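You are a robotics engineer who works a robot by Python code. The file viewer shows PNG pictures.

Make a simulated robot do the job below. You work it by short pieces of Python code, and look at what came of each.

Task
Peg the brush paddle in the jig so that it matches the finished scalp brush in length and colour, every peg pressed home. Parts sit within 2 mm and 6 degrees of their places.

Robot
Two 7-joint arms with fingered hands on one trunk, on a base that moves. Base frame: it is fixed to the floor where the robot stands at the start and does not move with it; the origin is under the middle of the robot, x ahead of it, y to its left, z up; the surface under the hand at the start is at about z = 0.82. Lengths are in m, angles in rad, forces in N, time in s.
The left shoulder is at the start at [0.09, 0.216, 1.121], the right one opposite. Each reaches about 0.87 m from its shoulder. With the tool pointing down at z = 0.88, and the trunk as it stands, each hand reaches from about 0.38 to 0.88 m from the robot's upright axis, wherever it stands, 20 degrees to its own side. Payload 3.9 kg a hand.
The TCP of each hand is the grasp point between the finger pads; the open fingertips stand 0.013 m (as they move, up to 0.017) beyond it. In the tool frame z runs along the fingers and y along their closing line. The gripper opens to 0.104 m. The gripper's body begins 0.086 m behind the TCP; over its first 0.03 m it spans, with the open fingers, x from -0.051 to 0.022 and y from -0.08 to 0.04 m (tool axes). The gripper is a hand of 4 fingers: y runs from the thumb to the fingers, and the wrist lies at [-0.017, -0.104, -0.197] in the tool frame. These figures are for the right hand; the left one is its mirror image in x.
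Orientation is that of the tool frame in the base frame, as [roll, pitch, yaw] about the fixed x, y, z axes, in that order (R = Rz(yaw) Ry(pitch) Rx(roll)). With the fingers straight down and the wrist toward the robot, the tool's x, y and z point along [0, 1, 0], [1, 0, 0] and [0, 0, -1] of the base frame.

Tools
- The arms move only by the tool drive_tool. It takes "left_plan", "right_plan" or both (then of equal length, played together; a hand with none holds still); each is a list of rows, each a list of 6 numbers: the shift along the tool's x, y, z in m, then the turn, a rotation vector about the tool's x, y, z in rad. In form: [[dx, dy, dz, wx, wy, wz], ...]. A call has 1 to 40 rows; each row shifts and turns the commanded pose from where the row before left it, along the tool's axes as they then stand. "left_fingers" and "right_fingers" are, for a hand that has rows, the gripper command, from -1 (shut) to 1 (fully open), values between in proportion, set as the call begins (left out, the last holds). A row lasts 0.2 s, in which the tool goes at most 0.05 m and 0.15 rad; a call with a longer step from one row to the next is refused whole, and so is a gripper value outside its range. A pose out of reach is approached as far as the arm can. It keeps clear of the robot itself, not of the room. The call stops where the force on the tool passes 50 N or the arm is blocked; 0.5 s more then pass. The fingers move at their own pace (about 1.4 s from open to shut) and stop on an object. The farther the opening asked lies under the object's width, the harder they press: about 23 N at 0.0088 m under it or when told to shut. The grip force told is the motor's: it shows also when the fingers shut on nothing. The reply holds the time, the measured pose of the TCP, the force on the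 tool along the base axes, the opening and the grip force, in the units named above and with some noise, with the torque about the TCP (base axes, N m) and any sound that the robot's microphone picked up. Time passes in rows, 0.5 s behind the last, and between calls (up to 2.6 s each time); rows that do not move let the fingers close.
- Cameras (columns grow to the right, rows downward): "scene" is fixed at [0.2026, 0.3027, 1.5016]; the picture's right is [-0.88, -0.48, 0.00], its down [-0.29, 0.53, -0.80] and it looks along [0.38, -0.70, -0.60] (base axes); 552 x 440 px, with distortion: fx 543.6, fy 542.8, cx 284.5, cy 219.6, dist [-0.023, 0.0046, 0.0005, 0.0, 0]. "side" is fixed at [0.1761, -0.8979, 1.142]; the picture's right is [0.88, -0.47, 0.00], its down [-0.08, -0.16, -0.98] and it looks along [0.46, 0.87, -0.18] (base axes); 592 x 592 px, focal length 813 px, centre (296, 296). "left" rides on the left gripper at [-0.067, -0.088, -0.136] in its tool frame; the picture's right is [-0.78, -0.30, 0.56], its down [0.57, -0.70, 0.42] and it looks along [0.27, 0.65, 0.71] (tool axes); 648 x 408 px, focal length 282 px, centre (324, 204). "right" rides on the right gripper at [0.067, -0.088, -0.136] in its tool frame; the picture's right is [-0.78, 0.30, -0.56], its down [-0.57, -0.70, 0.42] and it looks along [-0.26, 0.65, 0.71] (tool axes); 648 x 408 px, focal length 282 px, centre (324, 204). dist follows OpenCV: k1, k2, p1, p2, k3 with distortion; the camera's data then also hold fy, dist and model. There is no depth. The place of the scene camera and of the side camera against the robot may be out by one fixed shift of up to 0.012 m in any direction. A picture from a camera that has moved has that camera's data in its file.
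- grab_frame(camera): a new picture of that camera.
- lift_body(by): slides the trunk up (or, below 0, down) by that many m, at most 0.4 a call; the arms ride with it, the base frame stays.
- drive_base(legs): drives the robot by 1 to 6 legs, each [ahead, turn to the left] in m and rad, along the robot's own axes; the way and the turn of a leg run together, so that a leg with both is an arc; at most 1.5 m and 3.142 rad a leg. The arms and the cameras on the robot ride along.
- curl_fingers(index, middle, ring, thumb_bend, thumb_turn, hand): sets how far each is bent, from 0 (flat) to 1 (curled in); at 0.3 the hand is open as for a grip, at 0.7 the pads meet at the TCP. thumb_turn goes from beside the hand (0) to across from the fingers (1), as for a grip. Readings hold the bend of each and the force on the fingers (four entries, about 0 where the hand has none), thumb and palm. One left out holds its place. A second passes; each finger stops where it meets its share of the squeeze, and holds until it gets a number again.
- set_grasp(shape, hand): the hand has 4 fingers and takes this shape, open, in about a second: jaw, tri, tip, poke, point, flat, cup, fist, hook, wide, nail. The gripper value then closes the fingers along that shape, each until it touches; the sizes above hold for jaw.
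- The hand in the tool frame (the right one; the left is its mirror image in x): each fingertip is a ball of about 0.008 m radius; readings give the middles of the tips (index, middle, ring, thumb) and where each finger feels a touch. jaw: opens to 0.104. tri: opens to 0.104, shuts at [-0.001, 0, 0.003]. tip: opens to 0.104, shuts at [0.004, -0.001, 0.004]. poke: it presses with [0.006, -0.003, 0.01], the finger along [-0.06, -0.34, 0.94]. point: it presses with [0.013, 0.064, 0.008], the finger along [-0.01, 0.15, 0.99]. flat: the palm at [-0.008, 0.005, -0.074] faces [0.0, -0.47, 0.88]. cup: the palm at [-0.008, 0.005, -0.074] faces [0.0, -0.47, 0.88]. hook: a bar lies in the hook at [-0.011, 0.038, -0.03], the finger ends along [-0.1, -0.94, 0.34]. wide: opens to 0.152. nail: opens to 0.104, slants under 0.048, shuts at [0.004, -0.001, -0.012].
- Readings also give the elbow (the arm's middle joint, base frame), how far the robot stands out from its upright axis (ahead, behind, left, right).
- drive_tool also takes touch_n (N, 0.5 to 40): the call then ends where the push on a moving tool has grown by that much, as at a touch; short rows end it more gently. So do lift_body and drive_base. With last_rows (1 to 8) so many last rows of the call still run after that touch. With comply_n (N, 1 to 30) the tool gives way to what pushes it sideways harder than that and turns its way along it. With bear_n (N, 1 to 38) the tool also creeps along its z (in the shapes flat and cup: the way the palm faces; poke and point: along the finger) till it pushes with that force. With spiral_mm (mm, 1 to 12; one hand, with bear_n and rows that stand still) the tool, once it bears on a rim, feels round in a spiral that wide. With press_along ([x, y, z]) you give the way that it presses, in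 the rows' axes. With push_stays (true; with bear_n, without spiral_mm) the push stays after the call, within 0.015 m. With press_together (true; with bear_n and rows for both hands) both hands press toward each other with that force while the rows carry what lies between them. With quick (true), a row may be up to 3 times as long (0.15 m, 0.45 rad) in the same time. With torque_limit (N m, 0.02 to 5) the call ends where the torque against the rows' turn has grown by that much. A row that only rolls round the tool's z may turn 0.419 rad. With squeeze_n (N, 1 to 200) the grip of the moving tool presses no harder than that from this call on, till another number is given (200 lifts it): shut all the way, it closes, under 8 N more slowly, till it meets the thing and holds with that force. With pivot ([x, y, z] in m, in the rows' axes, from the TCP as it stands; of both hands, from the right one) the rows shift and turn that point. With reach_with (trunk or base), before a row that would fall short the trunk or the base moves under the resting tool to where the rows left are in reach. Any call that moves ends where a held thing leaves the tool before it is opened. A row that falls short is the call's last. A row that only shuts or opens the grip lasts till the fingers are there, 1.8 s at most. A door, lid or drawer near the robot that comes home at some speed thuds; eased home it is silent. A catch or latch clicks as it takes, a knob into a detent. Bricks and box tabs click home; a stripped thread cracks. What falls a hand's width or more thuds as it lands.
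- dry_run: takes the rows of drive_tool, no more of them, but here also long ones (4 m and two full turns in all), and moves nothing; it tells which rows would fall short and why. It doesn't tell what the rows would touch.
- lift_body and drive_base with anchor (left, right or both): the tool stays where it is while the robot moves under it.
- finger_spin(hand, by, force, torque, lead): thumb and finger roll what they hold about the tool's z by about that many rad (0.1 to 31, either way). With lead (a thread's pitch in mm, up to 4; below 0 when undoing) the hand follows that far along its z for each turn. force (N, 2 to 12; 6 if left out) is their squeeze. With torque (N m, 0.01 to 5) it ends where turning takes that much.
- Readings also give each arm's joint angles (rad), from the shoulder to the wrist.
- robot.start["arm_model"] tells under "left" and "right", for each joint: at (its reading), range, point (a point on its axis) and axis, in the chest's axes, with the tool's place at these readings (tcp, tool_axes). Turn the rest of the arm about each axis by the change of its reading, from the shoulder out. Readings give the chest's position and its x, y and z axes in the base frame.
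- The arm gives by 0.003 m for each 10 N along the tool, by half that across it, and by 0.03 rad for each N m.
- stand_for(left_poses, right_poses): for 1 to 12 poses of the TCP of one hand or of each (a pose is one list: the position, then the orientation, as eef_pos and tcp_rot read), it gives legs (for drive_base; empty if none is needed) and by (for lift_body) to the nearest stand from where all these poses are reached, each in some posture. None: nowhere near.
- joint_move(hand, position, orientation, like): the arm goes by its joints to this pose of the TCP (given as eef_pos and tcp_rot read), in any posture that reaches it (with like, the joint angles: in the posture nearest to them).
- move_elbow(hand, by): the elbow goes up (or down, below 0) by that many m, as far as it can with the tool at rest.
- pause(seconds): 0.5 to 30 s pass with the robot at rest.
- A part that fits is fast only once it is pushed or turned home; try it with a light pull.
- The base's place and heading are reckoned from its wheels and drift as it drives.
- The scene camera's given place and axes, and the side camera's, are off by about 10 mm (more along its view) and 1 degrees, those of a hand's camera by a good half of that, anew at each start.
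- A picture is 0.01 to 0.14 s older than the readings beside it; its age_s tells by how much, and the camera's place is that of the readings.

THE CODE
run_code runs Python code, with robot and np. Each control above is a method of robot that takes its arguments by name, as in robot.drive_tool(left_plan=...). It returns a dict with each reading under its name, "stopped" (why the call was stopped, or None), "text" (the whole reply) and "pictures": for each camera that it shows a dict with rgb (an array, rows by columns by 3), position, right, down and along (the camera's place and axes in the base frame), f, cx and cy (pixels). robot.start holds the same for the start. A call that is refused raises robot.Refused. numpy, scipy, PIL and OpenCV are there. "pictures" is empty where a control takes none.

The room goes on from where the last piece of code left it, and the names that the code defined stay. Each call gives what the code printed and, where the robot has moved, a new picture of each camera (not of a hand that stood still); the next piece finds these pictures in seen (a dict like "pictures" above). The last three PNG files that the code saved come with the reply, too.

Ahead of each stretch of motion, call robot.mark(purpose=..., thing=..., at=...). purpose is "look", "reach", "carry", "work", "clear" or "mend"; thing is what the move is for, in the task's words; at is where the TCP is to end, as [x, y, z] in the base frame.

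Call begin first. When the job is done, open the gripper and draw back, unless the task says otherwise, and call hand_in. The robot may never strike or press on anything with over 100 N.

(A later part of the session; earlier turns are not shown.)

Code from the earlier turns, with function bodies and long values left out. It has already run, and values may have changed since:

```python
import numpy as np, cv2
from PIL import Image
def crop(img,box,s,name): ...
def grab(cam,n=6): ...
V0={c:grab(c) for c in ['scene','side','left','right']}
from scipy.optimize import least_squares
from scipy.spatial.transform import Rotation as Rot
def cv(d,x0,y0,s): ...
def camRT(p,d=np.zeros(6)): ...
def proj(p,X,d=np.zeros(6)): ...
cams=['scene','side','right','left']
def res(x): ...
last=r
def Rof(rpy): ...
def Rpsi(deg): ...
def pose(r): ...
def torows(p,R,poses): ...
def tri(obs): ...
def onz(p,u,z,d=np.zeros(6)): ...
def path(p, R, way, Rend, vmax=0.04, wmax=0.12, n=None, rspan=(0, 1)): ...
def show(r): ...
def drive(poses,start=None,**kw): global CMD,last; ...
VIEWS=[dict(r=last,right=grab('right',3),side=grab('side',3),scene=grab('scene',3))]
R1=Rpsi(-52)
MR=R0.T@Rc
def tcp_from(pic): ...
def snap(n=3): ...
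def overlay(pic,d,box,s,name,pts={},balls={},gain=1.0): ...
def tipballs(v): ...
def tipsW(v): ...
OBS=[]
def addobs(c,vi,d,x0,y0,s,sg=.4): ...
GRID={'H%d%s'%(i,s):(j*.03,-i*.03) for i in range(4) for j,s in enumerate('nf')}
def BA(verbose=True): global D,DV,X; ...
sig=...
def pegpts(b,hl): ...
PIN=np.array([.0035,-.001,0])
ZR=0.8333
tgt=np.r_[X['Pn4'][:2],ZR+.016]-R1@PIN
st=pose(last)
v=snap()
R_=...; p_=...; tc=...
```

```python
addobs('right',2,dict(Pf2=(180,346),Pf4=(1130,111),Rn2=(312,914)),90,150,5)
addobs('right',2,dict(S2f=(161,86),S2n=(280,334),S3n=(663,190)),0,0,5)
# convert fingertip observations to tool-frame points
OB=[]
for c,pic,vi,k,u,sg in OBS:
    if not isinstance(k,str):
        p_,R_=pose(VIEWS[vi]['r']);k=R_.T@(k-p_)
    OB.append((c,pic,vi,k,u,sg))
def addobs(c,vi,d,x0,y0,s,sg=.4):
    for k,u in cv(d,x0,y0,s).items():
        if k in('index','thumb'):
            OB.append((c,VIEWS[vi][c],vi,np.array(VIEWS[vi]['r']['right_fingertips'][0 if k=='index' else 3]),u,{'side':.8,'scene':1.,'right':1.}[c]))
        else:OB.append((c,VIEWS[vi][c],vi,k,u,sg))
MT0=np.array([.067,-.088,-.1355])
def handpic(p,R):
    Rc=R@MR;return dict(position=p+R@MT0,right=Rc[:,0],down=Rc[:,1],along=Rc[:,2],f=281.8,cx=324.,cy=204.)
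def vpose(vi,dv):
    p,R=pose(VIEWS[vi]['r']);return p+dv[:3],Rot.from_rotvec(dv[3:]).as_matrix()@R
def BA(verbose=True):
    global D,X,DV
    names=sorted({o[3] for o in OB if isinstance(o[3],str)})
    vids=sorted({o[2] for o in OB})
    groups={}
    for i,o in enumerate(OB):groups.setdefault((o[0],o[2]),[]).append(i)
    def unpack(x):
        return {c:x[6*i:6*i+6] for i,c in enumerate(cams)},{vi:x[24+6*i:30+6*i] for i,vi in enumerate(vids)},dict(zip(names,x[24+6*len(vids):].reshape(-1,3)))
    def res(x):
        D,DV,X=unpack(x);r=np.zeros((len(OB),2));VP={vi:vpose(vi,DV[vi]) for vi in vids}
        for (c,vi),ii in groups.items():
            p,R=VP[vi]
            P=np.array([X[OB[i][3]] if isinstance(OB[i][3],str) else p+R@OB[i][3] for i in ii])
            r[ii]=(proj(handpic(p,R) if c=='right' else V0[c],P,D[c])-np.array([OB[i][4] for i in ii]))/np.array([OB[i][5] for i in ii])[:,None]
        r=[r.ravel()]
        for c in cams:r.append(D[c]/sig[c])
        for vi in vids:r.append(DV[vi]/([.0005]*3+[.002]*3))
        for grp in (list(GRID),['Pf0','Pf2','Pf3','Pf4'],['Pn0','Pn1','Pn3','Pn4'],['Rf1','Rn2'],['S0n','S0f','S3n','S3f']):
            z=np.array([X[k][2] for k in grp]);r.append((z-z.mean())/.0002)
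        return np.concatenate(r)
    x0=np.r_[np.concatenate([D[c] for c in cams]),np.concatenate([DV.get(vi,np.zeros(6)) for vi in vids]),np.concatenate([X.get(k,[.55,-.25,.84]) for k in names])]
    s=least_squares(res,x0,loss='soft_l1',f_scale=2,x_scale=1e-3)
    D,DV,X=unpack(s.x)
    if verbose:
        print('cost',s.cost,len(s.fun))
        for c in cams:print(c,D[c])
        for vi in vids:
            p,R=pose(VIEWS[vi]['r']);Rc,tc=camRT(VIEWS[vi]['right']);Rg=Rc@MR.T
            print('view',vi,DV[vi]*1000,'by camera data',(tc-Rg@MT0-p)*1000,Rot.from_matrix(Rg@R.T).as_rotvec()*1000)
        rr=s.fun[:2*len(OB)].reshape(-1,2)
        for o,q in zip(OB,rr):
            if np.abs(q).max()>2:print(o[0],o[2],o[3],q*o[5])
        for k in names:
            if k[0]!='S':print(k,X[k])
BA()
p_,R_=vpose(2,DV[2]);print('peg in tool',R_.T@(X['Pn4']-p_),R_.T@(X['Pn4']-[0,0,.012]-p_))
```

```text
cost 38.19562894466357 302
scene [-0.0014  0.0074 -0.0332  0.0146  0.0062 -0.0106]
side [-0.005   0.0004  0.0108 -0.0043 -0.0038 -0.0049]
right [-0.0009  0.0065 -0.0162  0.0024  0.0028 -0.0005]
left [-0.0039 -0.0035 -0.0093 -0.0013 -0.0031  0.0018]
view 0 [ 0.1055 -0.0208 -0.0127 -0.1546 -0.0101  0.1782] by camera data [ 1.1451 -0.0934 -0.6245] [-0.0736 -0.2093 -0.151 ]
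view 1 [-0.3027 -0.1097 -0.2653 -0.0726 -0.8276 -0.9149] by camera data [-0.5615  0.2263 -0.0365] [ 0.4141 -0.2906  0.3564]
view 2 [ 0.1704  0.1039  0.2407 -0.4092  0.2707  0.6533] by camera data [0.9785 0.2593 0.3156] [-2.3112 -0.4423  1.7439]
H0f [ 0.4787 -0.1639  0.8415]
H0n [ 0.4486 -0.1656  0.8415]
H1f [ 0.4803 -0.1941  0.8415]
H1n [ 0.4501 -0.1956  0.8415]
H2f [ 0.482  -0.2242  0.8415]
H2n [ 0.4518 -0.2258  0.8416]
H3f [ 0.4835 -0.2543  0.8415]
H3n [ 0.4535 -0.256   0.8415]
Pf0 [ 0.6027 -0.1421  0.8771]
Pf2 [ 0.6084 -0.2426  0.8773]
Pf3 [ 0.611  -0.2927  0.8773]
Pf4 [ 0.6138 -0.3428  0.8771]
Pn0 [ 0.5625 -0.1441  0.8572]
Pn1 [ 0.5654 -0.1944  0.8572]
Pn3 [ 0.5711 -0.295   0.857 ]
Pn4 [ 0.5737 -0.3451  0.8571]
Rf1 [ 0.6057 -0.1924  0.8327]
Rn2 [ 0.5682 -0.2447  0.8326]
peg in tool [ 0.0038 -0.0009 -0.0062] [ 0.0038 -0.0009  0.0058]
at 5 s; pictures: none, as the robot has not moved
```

```python
ZR=0.8327;ZP=0.8415
st=pose(last)
r=drive([(st[0]+[0,0,-.0025],st[1])],start=st)
st=pose(last)
r=drive([st],start=st,right_fingers=-1,squeeze_n=15)
print(r['text'])
v=snap()
def look(vi=-1,pts=None,boxh=(250,170,390,320),sh=7,boxs=None,ss=6,gain=1.5):
    v=VIEWS[vi];vi=vi%len(VIEWS);p,R=vpose(vi,DV.get(vi,np.zeros(6)));T=np.array(v['r']['right_fingertips'])
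    balls={i:(p+R@T[i],.0075) for i in(0,3)}
    hp=handpic(p,R);hp['rgb']=v['right']['rgb']
    overlay(hp,D['right'],boxh,sh,'a.png',X if pts is None else pts,balls,gain)
    if boxs is None:
        u=proj(v['side'],p,D['side'])[0].astype(int);boxs=(int(u[0]-80),int(u[1]-70),int(u[0]+80),int(u[1]+80))
    overlay(v['side'],D['side'],boxs,ss,'b.png',X if pts is None else pts,balls,gain);print('boxes',boxh,sh,boxs,ss)
look()
```

```text
t 5.5 stopped None pos [ 0.57   -0.3491  0.8493] psi -52.24 zaxis [ 0.0038  0.0049 -1.    ] F [1.2, -1.2, 0.6] T [0.02, 0.0, -0.01] w 0.0247 grip 0.0 [0.0, 0.0, 0.0, 0.0, 0.1, 0.0]
  tips [0.0082, 0.0195, 0.0038] [-0.0009, -0.0222, 0.0026] q [0.586, 1.234, -0.733, 2.026, 0.651, -1.641, 1.726]
   ["right joints allow a turn about the tool's z of: [1.396, -4.363]"]
t 7.0 stopped None pos [ 0.5703 -0.3487  0.8492] psi -52.24 zaxis [ 0.0038  0.0049 -1.    ] F [-0.6, 0.3, 0.4] T [0.03, 0.0, -0.01] w 0.0079 grip 14.6 [13.8, 0.1, 0.1, 0.0, 14.0, 0.0]
  tips [0.0077, 0.01, 0.0039] [-0.002, -0.01, 0.0016] q [0.586, 1.232, -0.733, 2.026, 0.651, -1.639, 1.726]
   ["right joints allow a turn about the tool's z of: [1.396, -4.363]"]
clock: 7.0
left_eef_pos: [0.6058, 0.0294, 1.1557]
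left_tcp_rot: [-3.14, 0.0, 1.571]
left_force: [-0.7, 1.1, -0.3]
left_mean force: [0.03, 0.04, -0.26]
left_wrist_torque: [0.03, 0.01, -0.01]
left_width: 0.1036
left_finger_force: 0.0
left_shape: jaw
left_bend: [0.3, 0.3, 0.3, 0.3, 0.98]
left_finger forces: [0.0, 0.1, 0.0, 0.1, 0.1, 0.0]
left_fingertips: [[-0.0121, 0.0594, 0.0025], [0.0115, 0.0604, 0.0046], [0.0353, 0.0598, 0.001], [0.0001, -0.0603, 0.0012]]
left_joint angles: [1.796, 0.866, -1.047, 1.337, -1.81, 1.59, -2.304]
left_elbow: [0.3361, 0.3211, 1.2292]
right_eef_pos: [0.5703, -0.3487, 0.8492]
right_tcp_rot: [-3.14, -0.006, 0.659]
right_force: [-0.6, 0.3, 0.4]
right_mean force: [-0.15, 0.14, 0.05]
right_wrist_torque: [0.03, 0.0, -0.01]
right_width: 0.0079
right_finger_force: 14.6
right_shape: tip
right_bend: [0.68, 0.96, 0.98, 0.68, 1.0]
right_finger forces: [13.8, 0.1, 0.1, 0.0, 14.0, 0.0]
right_fingertips: [[0.0077, 0.01, 0.0039], [-0.0117, -0.0027, -0.0509], [-0.0303, -0.007, -0.0579], [-0.002, -0.01, 0.0016]]
right_touch: [[0.0061, 0.0074, 0.0031], -, -, [-0.0001, -0.0034, 0.0021]]
right_joint angles: [0.586, 1.232, -0.733, 2.026, 0.651, -1.639, 1.726]
right_elbow: [0.2033, -0.4755, 1.0291]
right joints allow a turn about the tool's z of: [1.396, -4.363]
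trunk travel left (down, up): [-0.55, 0.39]
robot x, y, heading: [-0.0007, 0.0001, -0.003]
stands out: [0.683, 0.235, 0.395, 0.549]
chest position: [-0.0002, 0.0004, 1.0976]
chest axes: [[1.0, 0.0001, -0.0002], [-0.0001, 1.0, 0.0], [0.0002, 0.0, 1.0]]
view 3 [ 0.5707 -0.3465  0.85  ] [ 0.0032  0.0026 -1.    ] -52.170664517767136
boxes (250, 170, 390, 320) 7 (329, 416, 489, 566) 6
at 7 s; pictures: scene, right, side, a.png, b.png
```

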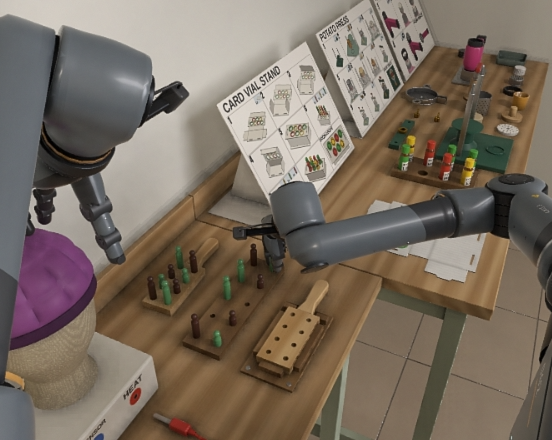

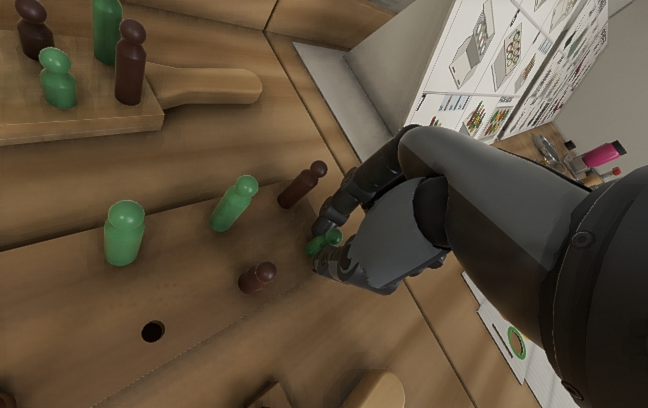

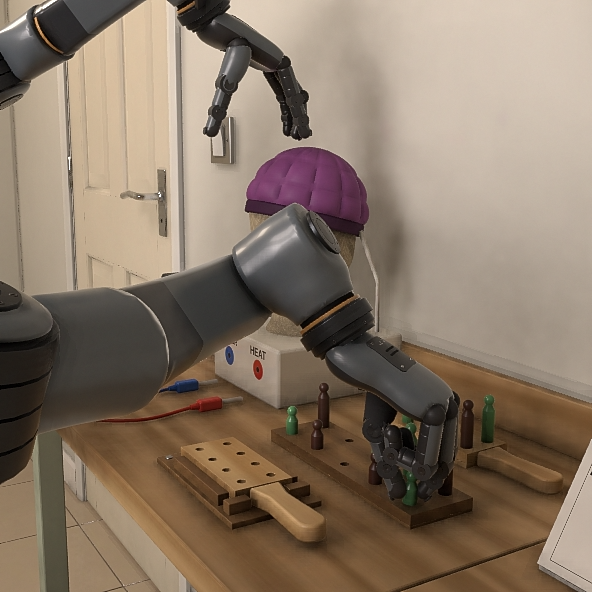

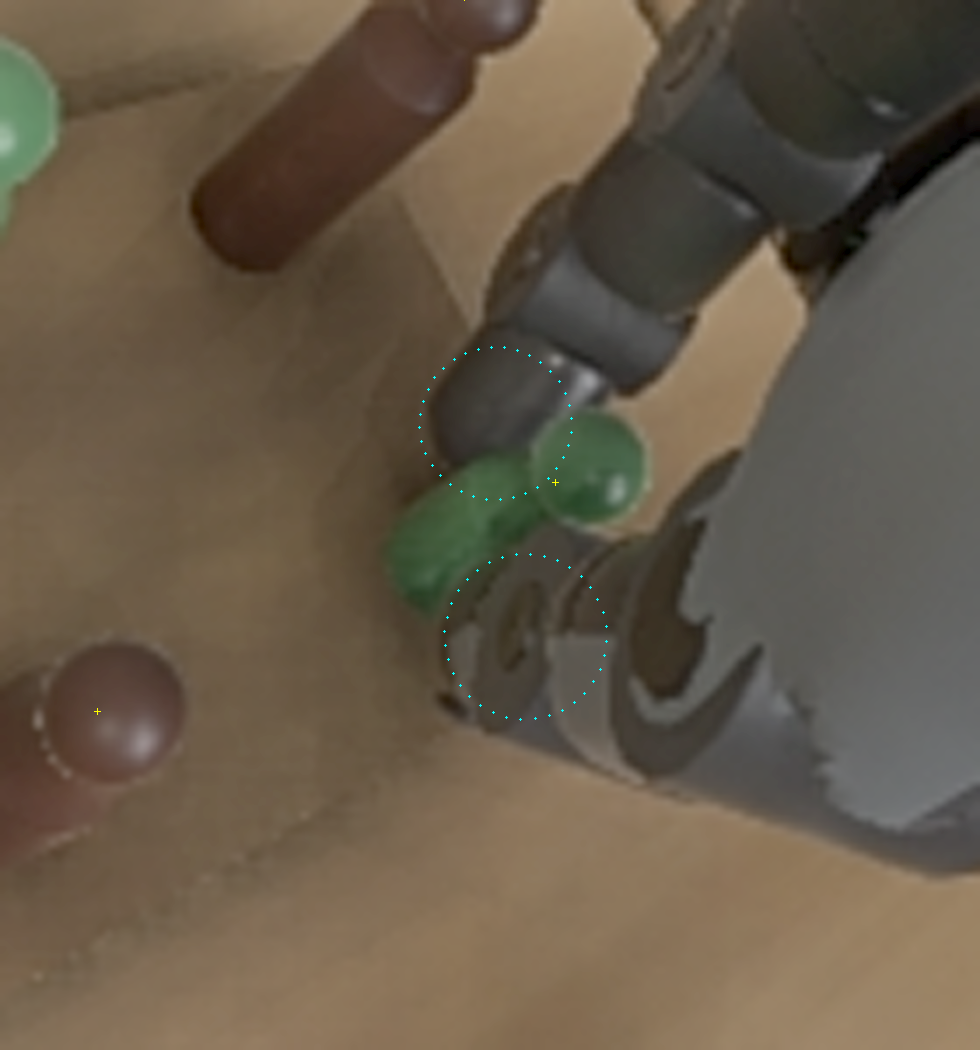

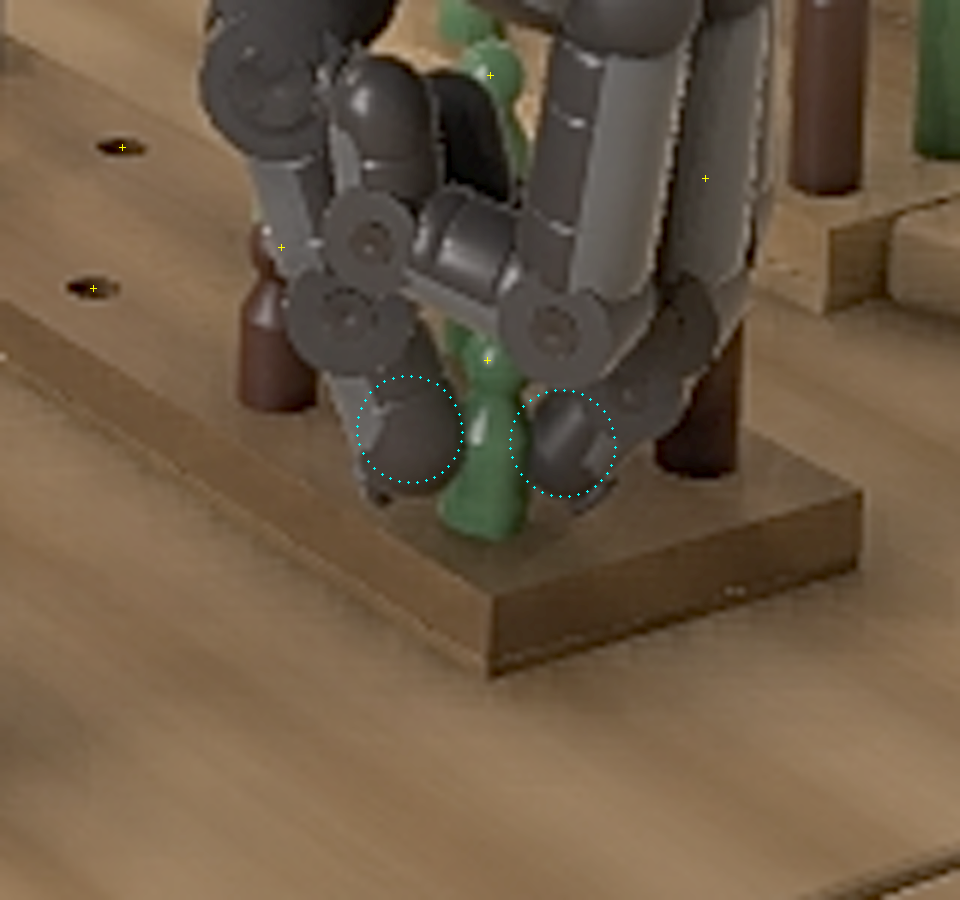

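```python
st=pose(last)
PG=np.array([.003,.002,0])
tgt=np.r_[X['H1f'][:2],.878]-R1@PG
robot.mark(purpose="carry",thing="short green peg",at=[float(tgt[0]),float(tgt[1]),0.857])
up=st[0]+[0,0,.018]
ps=[(st[0]+[0,0,.003],st[1]),(st[0]+[0,0,.009],st[1]),(up,st[1])]+path(up,st[1],[up+[0,0,.065],tgt+[0,0,.05],tgt],R1,n=9)[0:]
r=drive(ps,start=st)
print(tgt,r['right_touch'])
v=snap();look()
```

```text
t 9.9 stopped None pos [ 0.4783 -0.1937  0.8758] psi -52.24 zaxis [ 0.0012  0.0001 -1.    ] F [0.2, -0.5, 0.5] T [0.0, -0.03, 0.02] w 0.0079 grip 14.6 [15.0, 0.1, 0.0, 0.0, 15.0, 0.1]
  tips [0.0077, 0.01, 0.0039] [-0.0011, -0.0098, 0.0016] q [1.025, 1.19, -1.168, 2.407, 0.876, -1.932, 2.262]
   ["right joints allow a turn about the tool's z of: [0.698, -5.236]"]
[ 0.4767 -0.1943  0.878 ] [[0.0062, 0.0072, 0.0041], None, None, [0.0014, -0.0053, 0.0028]]
view 4 [ 0.4768 -0.1926  0.8774] [ 0.0012 -0.0026 -1.    ] -52.14004268270146
boxes (250, 170, 390, 320) 7 (158, 350, 318, 500) 6
at 10 s; pictures: scene, right, side, a.png, b.png
```

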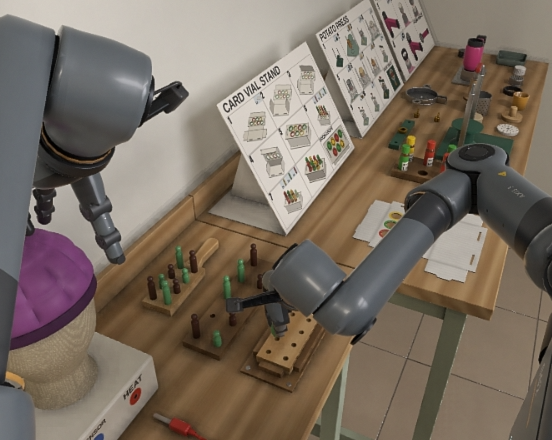

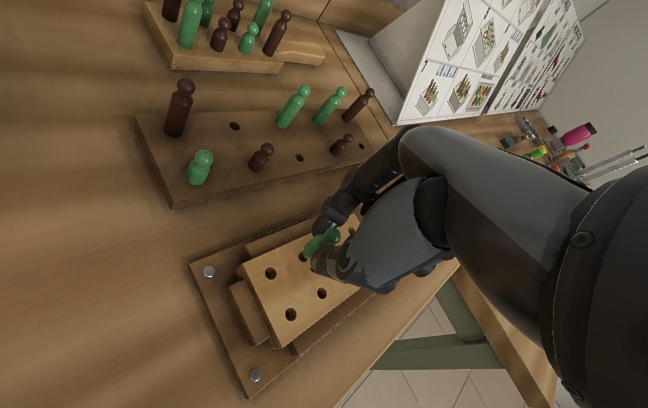

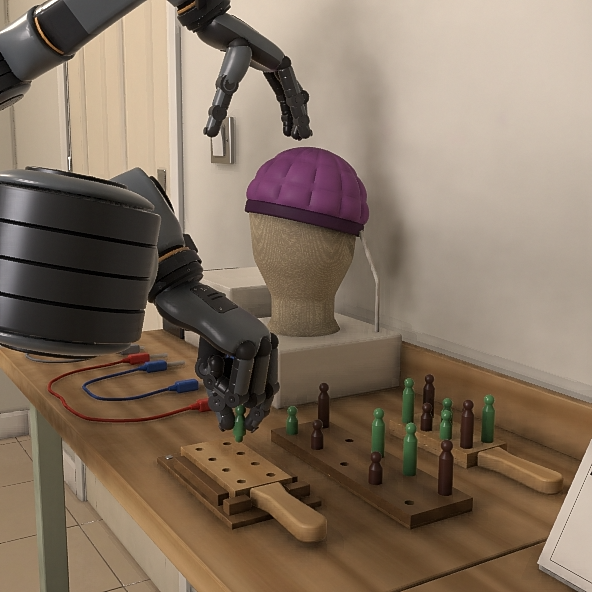

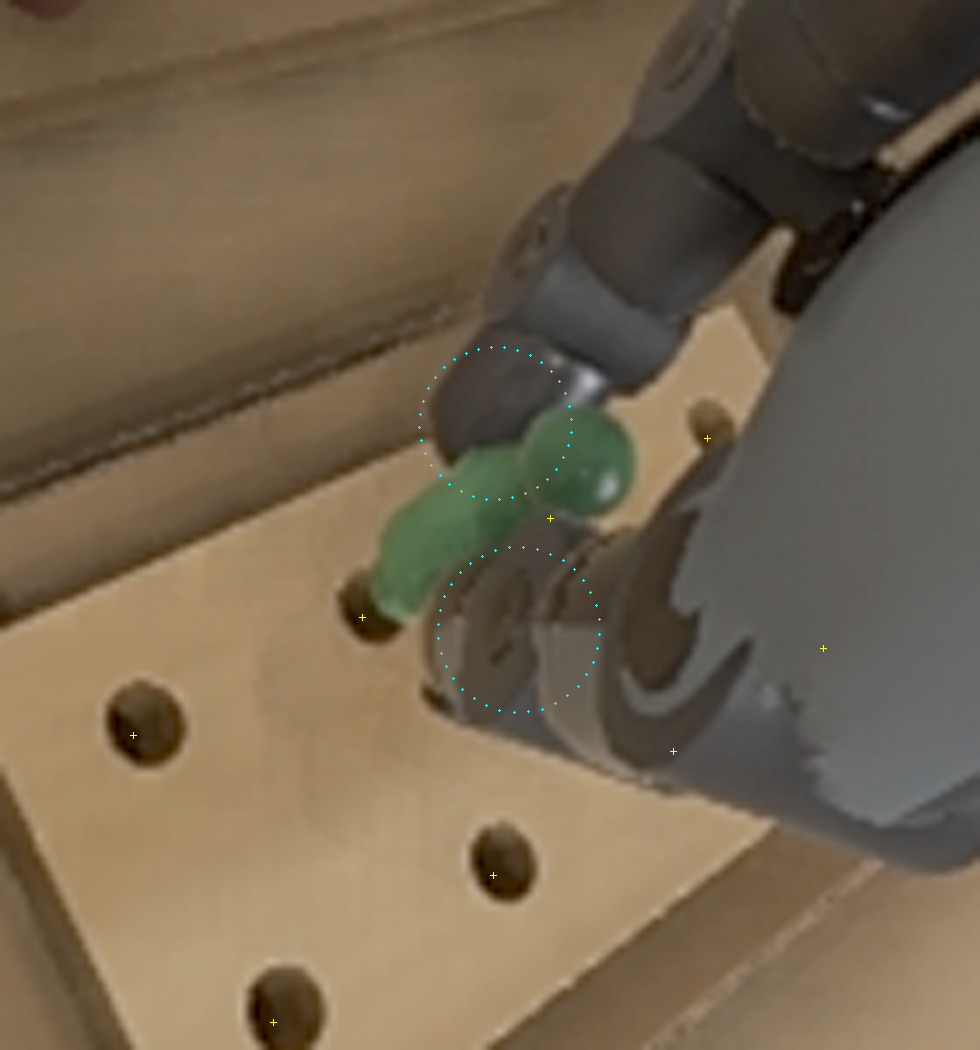

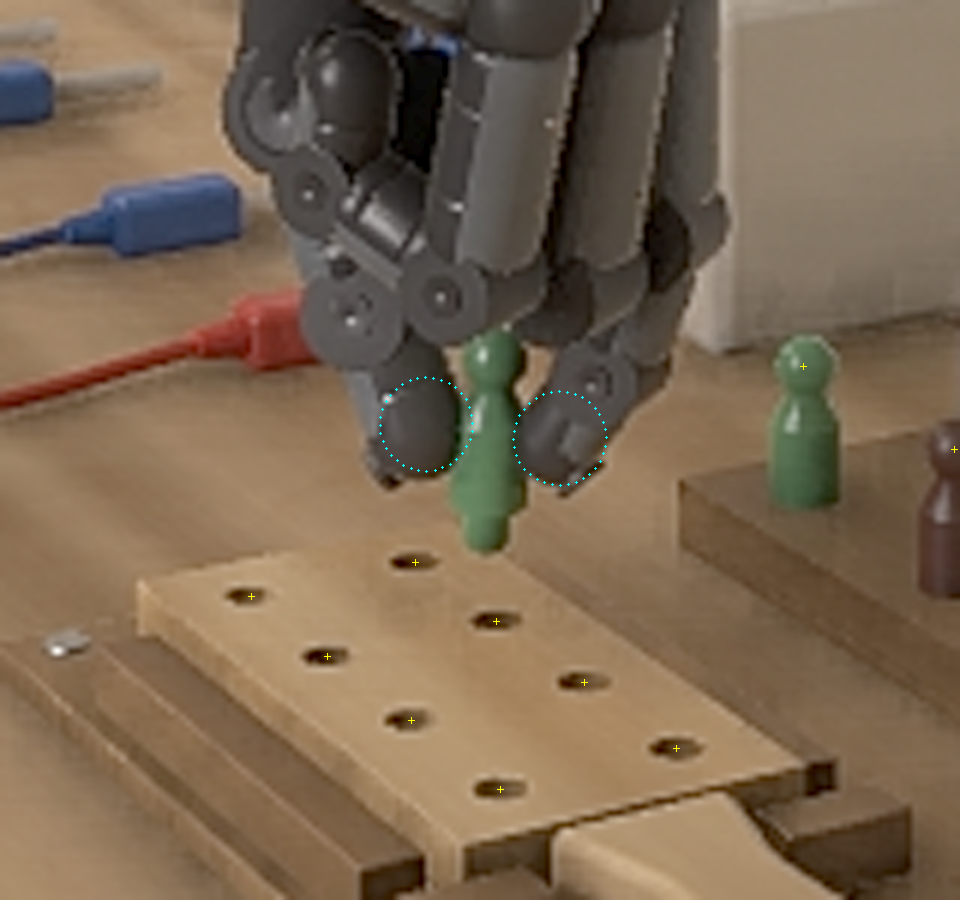

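```python
from scipy.ndimage import map_coordinates, gaussian_filter
def vpic(vi,c='right'):
    if c!='right':return VIEWS[vi][c]
    p,R=vpose(vi,DV.get(vi,np.zeros(6)));hp=handpic(p,R);hp['rgb']=VIEWS[vi]['right']['rgb'];return hp
def samp(img,uv):
    return np.stack([map_coordinates(img[...,k],[uv[...,1]-.5,uv[...,0]-.5],order=1,mode='nearest') for k in range(img.shape[2])],-1)
def outline(pic,d,k,n=40):
    th=np.linspace(0,2*np.pi,n,endpoint=False);Xk=X[k]
    if k[0] in 'HR':a,b,rad=np.array([1.,0,0]),np.array([0,1.,0]),.0042
    else:
        w=Xk-camRT(pic,d)[1];w/=np.linalg.norm(w);a=np.cross(w,[0,0,1.]);a/=np.linalg.norm(a);b=np.cross(w,a);rad=.005
    return proj(pic,Xk+rad*(np.outer(np.cos(th),a)+np.outer(np.sin(th),b)),d),proj(pic,Xk,d)[0]
def feat(pic,d,k,sh0=np.zeros(2)):
    img=np.log(pic['rgb'].astype(float)+12)
    U,c=outline(pic,d,k);T=np.roll(U,-1,0)-np.roll(U,1,0);N=np.c_[T[:,1],-T[:,0]];N/=np.linalg.norm(N,axis=1)[:,None]
    N*=np.sign(((U-c)*N).sum(1))[:,None]
    if c[0]<8 or c[1]<8 or c[0]>img.shape[1]-8 or c[1]>img.shape[0]-8:return None
    def g(P):
        df=samp(img,P+.7*N)-samp(img,P-.7*N)
        return np.clip(df.mean(-1),-1,1) if k[0] in 'HR' else np.linalg.norm(df,axis=-1)
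    gs=np.arange(-4,4.01,.5);SH=np.array([[a,b] for a in gs for b in gs])+sh0
    sc=np.minimum(g(U[None]+SH[:,None]),.35).mean(1);sh=SH[sc.argmax()]
    ts=np.arange(-1.6,1.61,.1)
    G=g(U[None]+sh+ts[:,None,None]*N[None]);G=np.maximum(G,0);w=G.max(0)
    W=np.maximum(G-.6*w,0)+1e-9;t=(W*ts[:,None]).sum(0)/W.sum(0);ok=w>.1
    if ok.sum()<18:return None
    s=least_squares(lambda x:(N[ok]@x[:2]+x[2]-t[ok]),[0,0,0],loss='cauchy',f_scale=.2)
    return c+sh+s.x[:2],sh+s.x[:2],s.x[2],ok.mean(),np.median(np.abs(s.fun))
def auto(vi,ks,c='right',add=True,sg=.25):
    pic=vpic(vi,c)
    for k in ks:
        f=feat(pic,D[c],k)
        if f is None:print(k,'none');continue
        good=f[4]<.22 and abs(f[2])<.8
        print(k,'shift',f[1].round(2),'dr %.2f ok %.2f mad %.2f'%f[2:],'' if good else 'SKIP')
        if add and good:OB.append((c,pic,vi,k,f[0],sg))
auto(4,['H0f','H0n','H1n','Rf1','Rn2','Pf0','Pn0','Pn1','Pf2','Pf3','Pf4','Pn3','S3n','S2n','S1n'])
auto(3,['Rn2','Pf2','Pf3','Pf4','Pn3','S3n','S2n','S2f'])
auto(2,['Rn2','Pf2','Pf3','Pf4','Pn3','Pn4','S3n','S2n','S2f'],add=False)
auto(4,list(GRID),c='side',sg=.2)
BA()
```

```text
H0f shift [ 1.83 -1.63] dr -0.25 ok 1.00 mad 0.09 
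H0n shift [ 1.88 -1.66] dr -0.29 ok 1.00 mad 0.04 
H1n shift [ 1.48 -1.82] dr -0.38 ok 1.00 mad 0.07 
Rf1 shift [ 0.74 -1.3 ] dr 0.06 ok 1.00 mad 0.05 
Rn2 shift [ 0.51 -1.33] dr 0.03 ok 1.00 mad 0.07 
Pf0 shift [ 1.51 -1.88] dr 0.21 ok 1.00 mad 0.13 
Pn0 shift [ 1.83 -2.67] dr 0.77 ok 1.00 mad 0.17 
Pn1 shift [ 0.99 -1.56] dr 0.08 ok 1.00 mad 0.08 
Pf2 shift [ 1.31 -1.16] dr 0.11 ok 1.00 mad 0.18 
Pf3 shift [ 0.43 -0.97] dr 0.10 ok 1.00 mad 0.17 
Pf4 shift [ 0.5 -1. ] dr 0.15 ok 1.00 mad 0.09 
Pn3 shift [ 0.49 -1.  ] dr -0.05 ok 1.00 mad 0.12 
S3n shift [ 0.53 -1.01] dr 0.18 ok 1.00 mad 0.10 
S2n shift [ 1.58 -1.11] dr -0.05 ok 1.00 mad 0.17 
S1n shift [ 1.33 -1.51] dr 0.44 ok 1.00 mad 0.16 
Rn2 shift [1.5 0.7] dr 0.01 ok 1.00 mad 0.14 
Pf2 shift [ 3.1  -1.56] dr 0.69 ok 0.72 mad 0.23 SKIP
Pf3 shift [ 3.42 -0.51] dr 0.56 ok 0.93 mad 0.18 
Pf4 shift [ 2.49 -0.44] dr 0.35 ok 1.00 mad 0.05 
Pn3 shift [2.41 0.14] dr 0.22 ok 1.00 mad 0.12 
S3n shift [ 2.66 -1.24] dr 0.33 ok 1.00 mad 0.09 
S2n shift [ 0.78 -2.29] dr 0.53 ok 0.97 mad 0.21 
S2f shift [ 1.99 -1.77] dr 0.49 ok 0.82 mad 0.14 
Rn2 shift [-1.25  1.13] dr -0.71 ok 1.00 mad 0.24 SKIP
Pf2 shift [0.3  0.57] dr 1.10 ok 0.95 mad 0.30 SKIP
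Pf3 shift [0.61 0.13] dr 0.63 ok 0.97 mad 0.17 
Pf4 shift [-0.06  0.2 ] dr 0.26 ok 1.00 mad 0.06 
Pn3 shift [-0.29  0.4 ] dr 0.13 ok 1.00 mad 0.24 SKIP
Pn4 shift [-1.19  0.26] dr 0.37 ok 0.97 mad 0.17 
S3n shift [0.38 0.72] dr 0.41 ok 1.00 mad 0.08 
S2n shift [-0.51 -0.7 ] dr 0.43 ok 0.90 mad 0.19 
S2f shift [0.5  0.13] dr 0.34 ok 1.00 mad 0.18 
H0n shift [-0.72 -0.18] dr -0.33 ok 1.00 mad 0.08 
H0f shift [-0.09 -0.1 ] dr -0.18 ok 1.00 mad 0.07 
H1n shift [-0.05 -0.04] dr -0.25 ok 1.00 mad 0.07 
H1f shift [ 0.03 -0.1 ] dr -0.11 ok 1.00 mad 0.05 
H2n shift [-0.37 -0.03] dr -0.37 ok 1.00 mad 0.17 
H2f shift [ 0.04 -0.16] dr -0.10 ok 1.00 mad 0.10 
H3n shift [ 0.06 -0.07] dr -0.19 ok 1.00 mad 0.09 
H3f shift [ 0.14 -0.08] dr -0.15 ok 1.00 mad 0.11 
cost 63.899410573194714 374
scene [-0.001   0.0057 -0.0297  0.0134  0.006  -0.0098]
side [-0.006   0.0002  0.0132 -0.0045 -0.0019 -0.005 ]
right [-0.0013  0.0066 -0.0154  0.0026  0.0048  0.0003]
left [-0.0022 -0.0039 -0.0083  0.0001 -0.0024  0.0022]
view 0 [ 0.1587  0.1278 -0.2     0.3754  0.9163  0.3716] by camera data [ 1.1451 -0.0934 -0.6245] [-0.0736 -0.2093 -0.151 ]
view 1 [-0.4598 -0.3737  0.1762  0.6425 -1.2193 -1.3706] by camera data [-0.5615  0.2263 -0.0365] [ 0.4141 -0.2906  0.3564]
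view 2 [ 0.0523 -0.1961  0.9135  0.5866  0.0566  0.1321] by camera data [0.9785 0.2593 0.3156] [-2.3112 -0.4423  1.7439]
view 3 [ 0.6629  0.1291 -0.6653 -2.5114 -0.0768  0.7214] by camera data [0.9879 1.2489 0.1218] [-2.3808  0.5508  1.2385]
view 4 [-0.3841  0.2869 -0.1284 -0.7907  0.4419 -0.0386] by camera data [-0.932   0.1489  0.9909] [-2.7597 -0.0035  1.7787]
right 0 Pn0 [ 0.7626 -0.1498]
left 0 Rf1 [-0.2546  0.6945]
right 4 S2n [-0.5512 -0.1422]
right 3 S2n [0.5412 0.1977]
side 4 H0n [0.4028 0.0772]
H0f [ 0.479  -0.165   0.8424]
H0n [ 0.4489 -0.1666  0.8424]
H1f [ 0.4807 -0.195   0.8424]
H1n [ 0.4505 -0.1966  0.8424]
H2f [ 0.4824 -0.225   0.8424]
H2n [ 0.4521 -0.2265  0.8425]
H3f [ 0.4839 -0.255   0.8424]
H3n [ 0.4539 -0.2567  0.8424]
Pf0 [ 0.6027 -0.1432  0.8777]
Pf2 [ 0.6082 -0.2434  0.878 ]
Pf3 [ 0.6108 -0.2933  0.878 ]
Pf4 [ 0.6136 -0.3431  0.8777]
Pn0 [ 0.563  -0.1454  0.858 ]
Pn1 [ 0.5656 -0.1952  0.8579]
Pn3 [ 0.5711 -0.2955  0.8577]
Pn4 [ 0.5737 -0.3454  0.8579]
Rf1 [ 0.6057 -0.1933  0.8334]
Rn2 [ 0.5684 -0.2453  0.8333]
at 10 s; pictures: none, as the robot has not moved
```

```python
from scipy.spatial import ConvexHull
from matplotlib.path import Path as MP
```

```text
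Traceback (most recent call last):
  File "code18", line 3, in <module>
    from matplotlib.path import Path as MP
ModuleNotFoundError: No module named 'matplotlib'
at 10 s; pictures: none, as the robot has not moved
```

```python
from scipy.spatial import ConvexHull
RB=.006;LP=.008
def axis(q):
    a=np.array([q[3],q[4],1.]);return a/np.linalg.norm(a)
def pegout(pic,d,q,Hb,pin=True):
    # outline samples in the peg's own frame (h, radial vector) ; q = shoulder centre, lean x, lean y
    a=axis(q);e1=np.cross([0,1.,0],a);e1/=np.linalg.norm(e1);e2=np.cross(a,e1);B=np.array([e1,e2,a])
    th=np.linspace(0,2*np.pi,48,endpoint=False)
    ring=lambda r,h:np.c_[r*np.cos(th),r*np.sin(th),np.full(48,h)]
    t=camRT(pic,d)[1];bc=np.array([0,0,Hb+.0095]);w=B@(q[:3]+bc@B-t);w/=np.linalg.norm(w);u=np.cross(w,[0,0,1.]);u/=np.linalg.norm(u);v_=np.cross(w,u)
    parts=[bc+.005*(np.outer(np.cos(th),u)+np.outer(np.sin(th),v_)),np.r_[ring(RB,0),ring(RB,Hb),ring(.003,Hb+.005)]]
    if pin:parts.append(np.r_[ring(.004,0),ring(.004,-LP+.0012),ring(.003,-LP)])
    hulls=[];L=[];NN=[];ID=[]
    for j,P in enumerate(parts):
        U=proj(pic,q[:3]+P@B,d);h=ConvexHull(U);hulls.append(h.equations);vs=h.vertices
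        for i0,i1 in zip(vs,np.roll(vs,-1)):
            e=U[i1]-U[i0];l=np.linalg.norm(e);n=max(1,int(round(l/.8)))
            for s in (np.arange(n)+.5)/n:L.append(P[i0]*(1-s)+P[i1]*s);NN.append(np.array([e[1],-e[0]])/l);ID.append(j)
    L=np.array(L);NN=np.array(NN);ID=np.array(ID);U=proj(pic,q[:3]+L@B,d);keep=np.ones(len(L),bool)
    for j,E in enumerate(hulls):keep&=(ID==j)|((U@E[:,:2].T+E[:,2]).max(1)>.6)
    return L[keep],NN[keep],ID[keep]
def pegW(q,L):
    a=axis(q);e1=np.cross([0,1.,0],a);e1/=np.linalg.norm(e1);e2=np.cross(a,e1);return q[:3]+L@np.array([e1,e2,a])
def ispeg(c,col):
    R_,G_,B_=c[...,0],c[...,1],c[...,2]
    if col=='g':return (G_-R_)/(G_+R_+1)>.08
    return ((R_-G_)/(R_+G_+1)>.10)&((G_-B_)<.62*(R_-G_)+1)
def fitpeg(vi,q0,Hb,col,cs=('right','side'),pin=True,prior=None,draw=True):
    q=np.array(q0,float)
    for it,rg in enumerate([3,2.5,2,1.5,1.2,1.2,1.2]):
        M=[]
        for c in cs:
            pic=vpic(vi,c);rgb=pic['rgb'].astype(float);img=np.log(rgb+12)
            L,N,ID=pegout(pic,D[c],q,Hb,pin);U=proj(pic,pegW(q,L),D[c]);ts=np.arange(-rg,rg+.01,.1)
            P=U[None]+ts[:,None,None]*N[None]
            G=np.linalg.norm(samp(img,P+.6*N)-samp(img,P-.6*N),axis=-1)
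            G=G*ispeg(samp(rgb,P-1.5*N),col)*(1-.85*ispeg(samp(rgb,P+1.8*N),col))
            w=G.max(0);W=np.maximum(G-.6*w,0)+1e-9;t=(W*ts[:,None]).sum(0)/W.sum(0)
            E=U+t[:,None]*N;o=samp(rgb,E+2*N)
            finger=(o[:,0]-o[:,2])/(o[:,0]+o[:,2]+1)<.13
            ok=(w>.08)&(np.abs(t)<rg-.2)&~(finger&(ID>0))
            M.append((c,pic,L[ok],N[ok],E[ok]))
        def f(x):
            r=[((proj(pic,pegW(x,L),D[c])-E)*N).sum(1)+x[5+i] for i,(c,pic,L,N,E) in enumerate(M)]
            return np.concatenate(r+[x[5:]*3,(x[:5]-q0)/(prior if prior is not None else [.01,.01,.01,.3,.3])*.3])
        s=least_squares(f,np.r_[q,np.zeros(len(cs))],loss='cauchy',f_scale=.3,x_scale=[1e-3]*3+[.05]*2+[1]*len(cs));q=s.x[:5]
    print('peg',q[:3],'lean deg',np.degrees(q[3:]).round(1),'n',[len(m[2]) for m in M],'mad %.2f'%np.median(np.abs(s.fun)),s.x[5:].round(2))
    if draw:
        ims=[]
        for c,pic,L,N,E in M:
            cc=proj(pic,pegW(q,np.array([[0,0,Hb/2]])),D[c])[0].astype(int);h=36 if c=='right' else 40;sc=10 if c=='right' else 9
            o=cc-h;im=cv2.resize(pic['rgb'][o[1]:o[1]+2*h,o[0]:o[0]+2*h],None,fx=sc,fy=sc,interpolation=cv2.INTER_CUBIC);im=np.ascontiguousarray((255*(im/255.)**(1/1.5)).astype(np.uint8))
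            for u in (proj(pic,pegW(q,pegout(pic,D[c],q,Hb,pin)[0]),D[c])-o)*sc:cv2.circle(im,(int(u[0]),int(u[1])),1,(0,255,255),-1)
            for u in (E-o)*sc:cv2.circle(im,(int(u[0]),int(u[1])),1,(255,0,0),-1)
            ims.append(im)
        Image.fromarray(np.concatenate(ims,1)).save('c.png')
    return q
# check the model on a standing peg first
q=fitpeg(2,np.r_[X['Pn4'][:2],X['Rn2'][2],0,0],.015,'g',pin=False)
import shutil;shutil.copy('c.png','a.png')
p_,R_=vpose(4,DV[4])
q=fitpeg(4,np.r_[p_+R_@[.003,.001,.016],.03,-.03],.015,'g')
print('hole',X['H1f'],'pin end',pegW(q,np.array([[0,0,-LP]])),'tool',R_.T@(q[:3]-p_),R_.T@axis(q))
```

```text
peg [ 0.5734 -0.3454  0.833 ] lean deg [1.6 1.7] n [91, 119] mad 0.23 [0.6  0.23]
peg [ 0.4809 -0.1911  0.8614] lean deg [ 3.4 -0.7] n [78, 114] mad 0.22 [ 0.34 -0.31]
hole [ 0.4807 -0.195   0.8424] pin end [[ 0.4804 -0.191   0.8534]] tool [ 0.0038 -0.0001  0.0143] [ 0.0403  0.0468 -0.9981]
at 10 s; pictures: a.png, c.png
```

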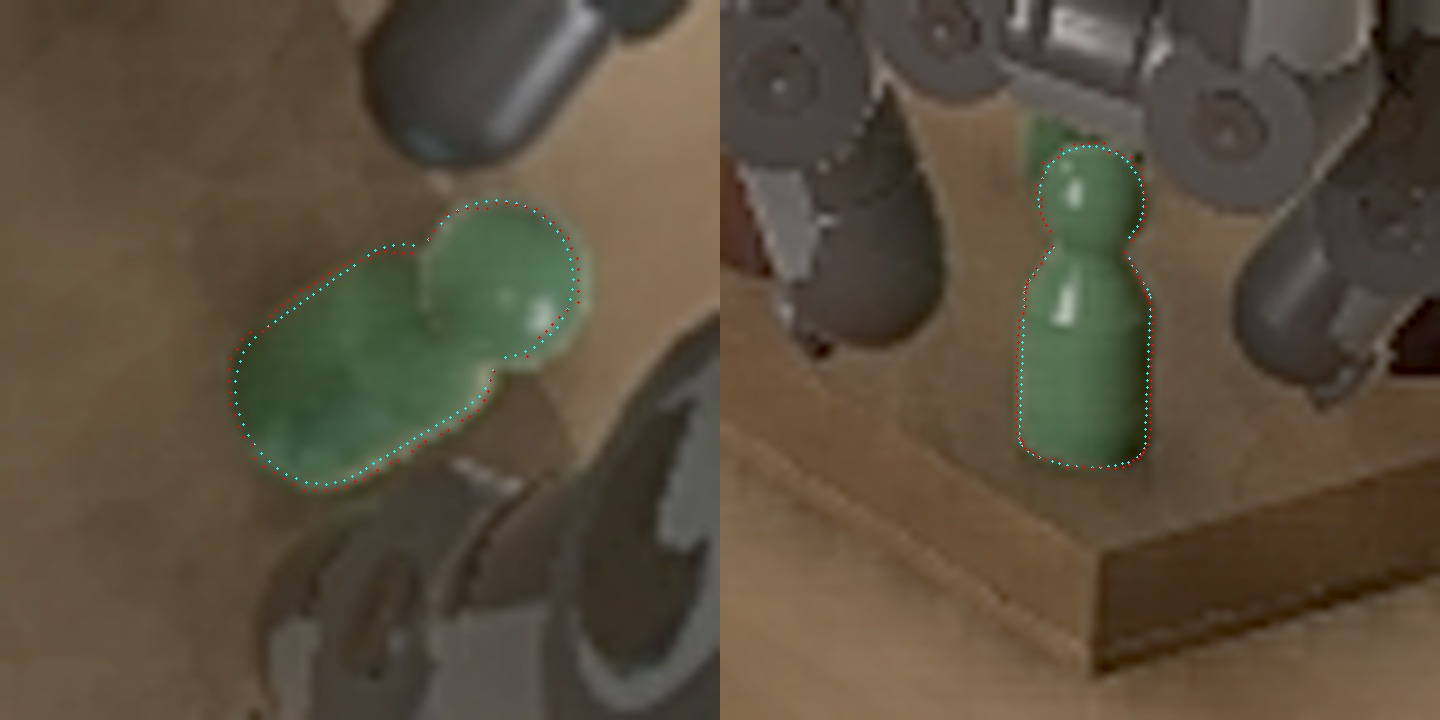

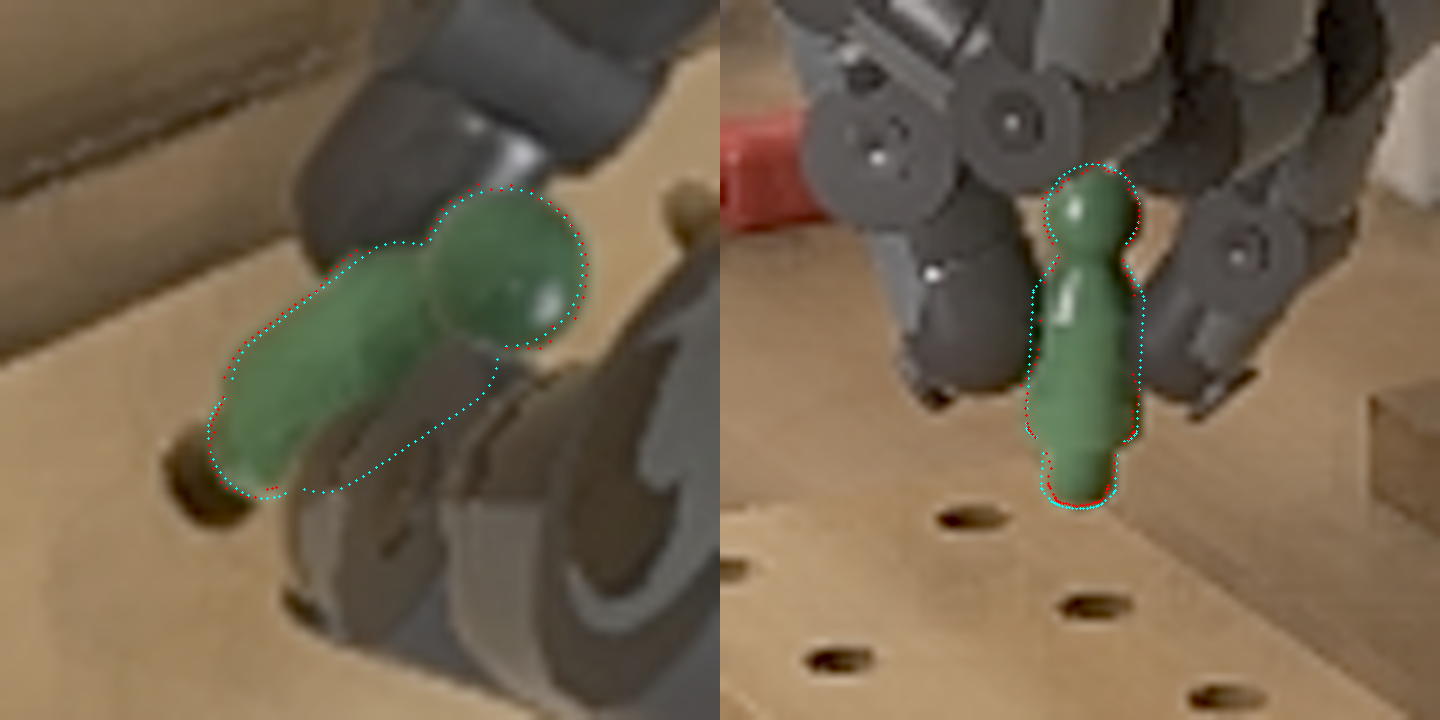

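```python
RB=.0062;LP=.0076
ZP=np.mean([X[k][2] for k in GRID]);ZR=X['Rn2'][2]
q=fitpeg(4,q,.015,'g')
def aim(vi,q,hole,h,frac=1.0):
    p,R=vpose(vi,DV.get(vi,np.zeros(6)));a=axis(q)
    w=np.cross(a,[0,0,1.])*frac;Rn=Rot.from_rotvec(w).as_matrix()@R
    e=R.T@(pegW(q,np.array([[0,0,-LP]]))[0]-p)
    return (p,R),(np.r_[X[hole][:2],ZP+h]-Rn@e,Rn)
st,tg=aim(4,q,'H1f',.0025,.85)
print(tg[0]-st[0])
r=drive(path(*st,[tg[0]+[0,0,.004],tg[0]],tg[1],n=3),start=st)
v=snap();vi=len(VIEWS)-1
auto(vi,['H0f','H0n','H1n','Rf1','Rn2','Pf0','Pn1','Pf2','Pf3','Pf4','Pn3','S3n'])
def locate(vi):
    # only this view's hand pose, with the world points and cameras held
    ob=[o for o in OB if o[2]==vi and o[0]=='right' and isinstance(o[3],str)]
    P=np.array([X[o[3]] for o in ob]);U=np.array([o[4] for o in ob])
    f=lambda d:np.r_[((proj(handpic(*vpose(vi,d)),P,D['right'])-U)/.3).ravel(),d/([.0007]*3+[.002]*3)]
    s=least_squares(f,np.zeros(6),loss='soft_l1',x_scale=1e-3);DV[vi]=s.x;print('pose fix',s.x*1000,'rms',np.std(s.fun[:-6])*.3,len(ob))
locate(vi)
p_,R_=vpose(vi,DV[vi]);p4,R4=vpose(4,DV[4])
def carry_q(q,v0,v1):
    p0,R0=vpose(v0,DV.get(v0,np.zeros(6)));p1,R1_=vpose(v1,DV.get(v1,np.zeros(6)));a=R1_@R0.T@axis(q);return np.r_[p1+R1_@R0.T@(q[:3]-p0),a[:2]/a[2]]
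qp=carry_q(q,4,vi);print('carried',qp)
q=fitpeg(vi,qp,.015,'g')
print('pin end - hole',(pegW(q,np.array([[0,0,-LP]]))[0]-X['H1f'])*1000)
```

```text
peg [ 0.4807 -0.1912  0.8612] lean deg [ 3.9 -0.7] n [72, 113] mad 0.20 [ 0.41 -0.27]
[-0.0007 -0.0037 -0.0088]
t 10.9 stopped None pos [ 0.4789 -0.1968  0.8666] psi -52.34 zaxis [ 0.0583 -0.015  -0.9982] F [0.8, -0.8, -0.3] T [0.0, -0.01, 0.0] w 0.008 grip 15.3 [15.0, 0.0, 0.0, 0.0, 15.0, 0.0]
  tips [0.0081, 0.0121, 0.0038] [0.0013, -0.0102, 0.003] q [0.998, 1.196, -1.213, 2.424, 0.773, -1.92, 2.293]
   ["right joints allow a turn about the tool's z of: [0.524, -5.236]"]
view 5 [ 0.4785 -0.1946  0.8665] [ 0.0569 -0.0161 -0.9983] -52.22241523966089
H0f shift [-0.46 -1.2 ] dr -0.30 ok 1.00 mad 0.06 
H0n shift [-0.64 -1.63] dr -0.27 ok 1.00 mad 0.06 
H1n shift [-0.65 -1.48] dr -0.29 ok 1.00 mad 0.04 
Rf1 shift [-0.23 -1.  ] dr 0.07 ok 1.00 mad 0.08 
Rn2 shift [-0.29 -1.12] dr 0.03 ok 1.00 mad 0.05 
Pf0 shift [-0.04 -1.48] dr 0.15 ok 1.00 mad 0.11 
Pn1 shift [-0.24 -1.09] dr 0.02 ok 1.00 mad 0.08 
Pf2 shift [-0.31 -0.73] dr 0.33 ok 1.00 mad 0.11 
Pf3 shift [-0.42 -0.77] dr 0.25 ok 1.00 mad 0.13 
Pf4 shift [ 0.03 -0.77] dr 0.11 ok 1.00 mad 0.09 
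Pn3 shift [-0.3  -0.77] dr 0.01 ok 1.00 mad 0.12 
S3n shift [-0.18 -1.  ] dr 0.19 ok 1.00 mad 0.18 
pose fix [-0.9379  0.1368  0.0106 -0.1112  1.377   0.2268] rms 0.12221993457999572 12
carried [ 0.4815 -0.1946  0.8523  0.0117  0.0028]
peg [ 0.482  -0.1945  0.8518] lean deg [ 0.9 -0.1] n [74, 118] mad 0.22 [ 0.33 -0.5 ]
pin end - hole [1.1258 0.4949 1.8644]
at 11 s; pictures: scene, right, side, c.png
```

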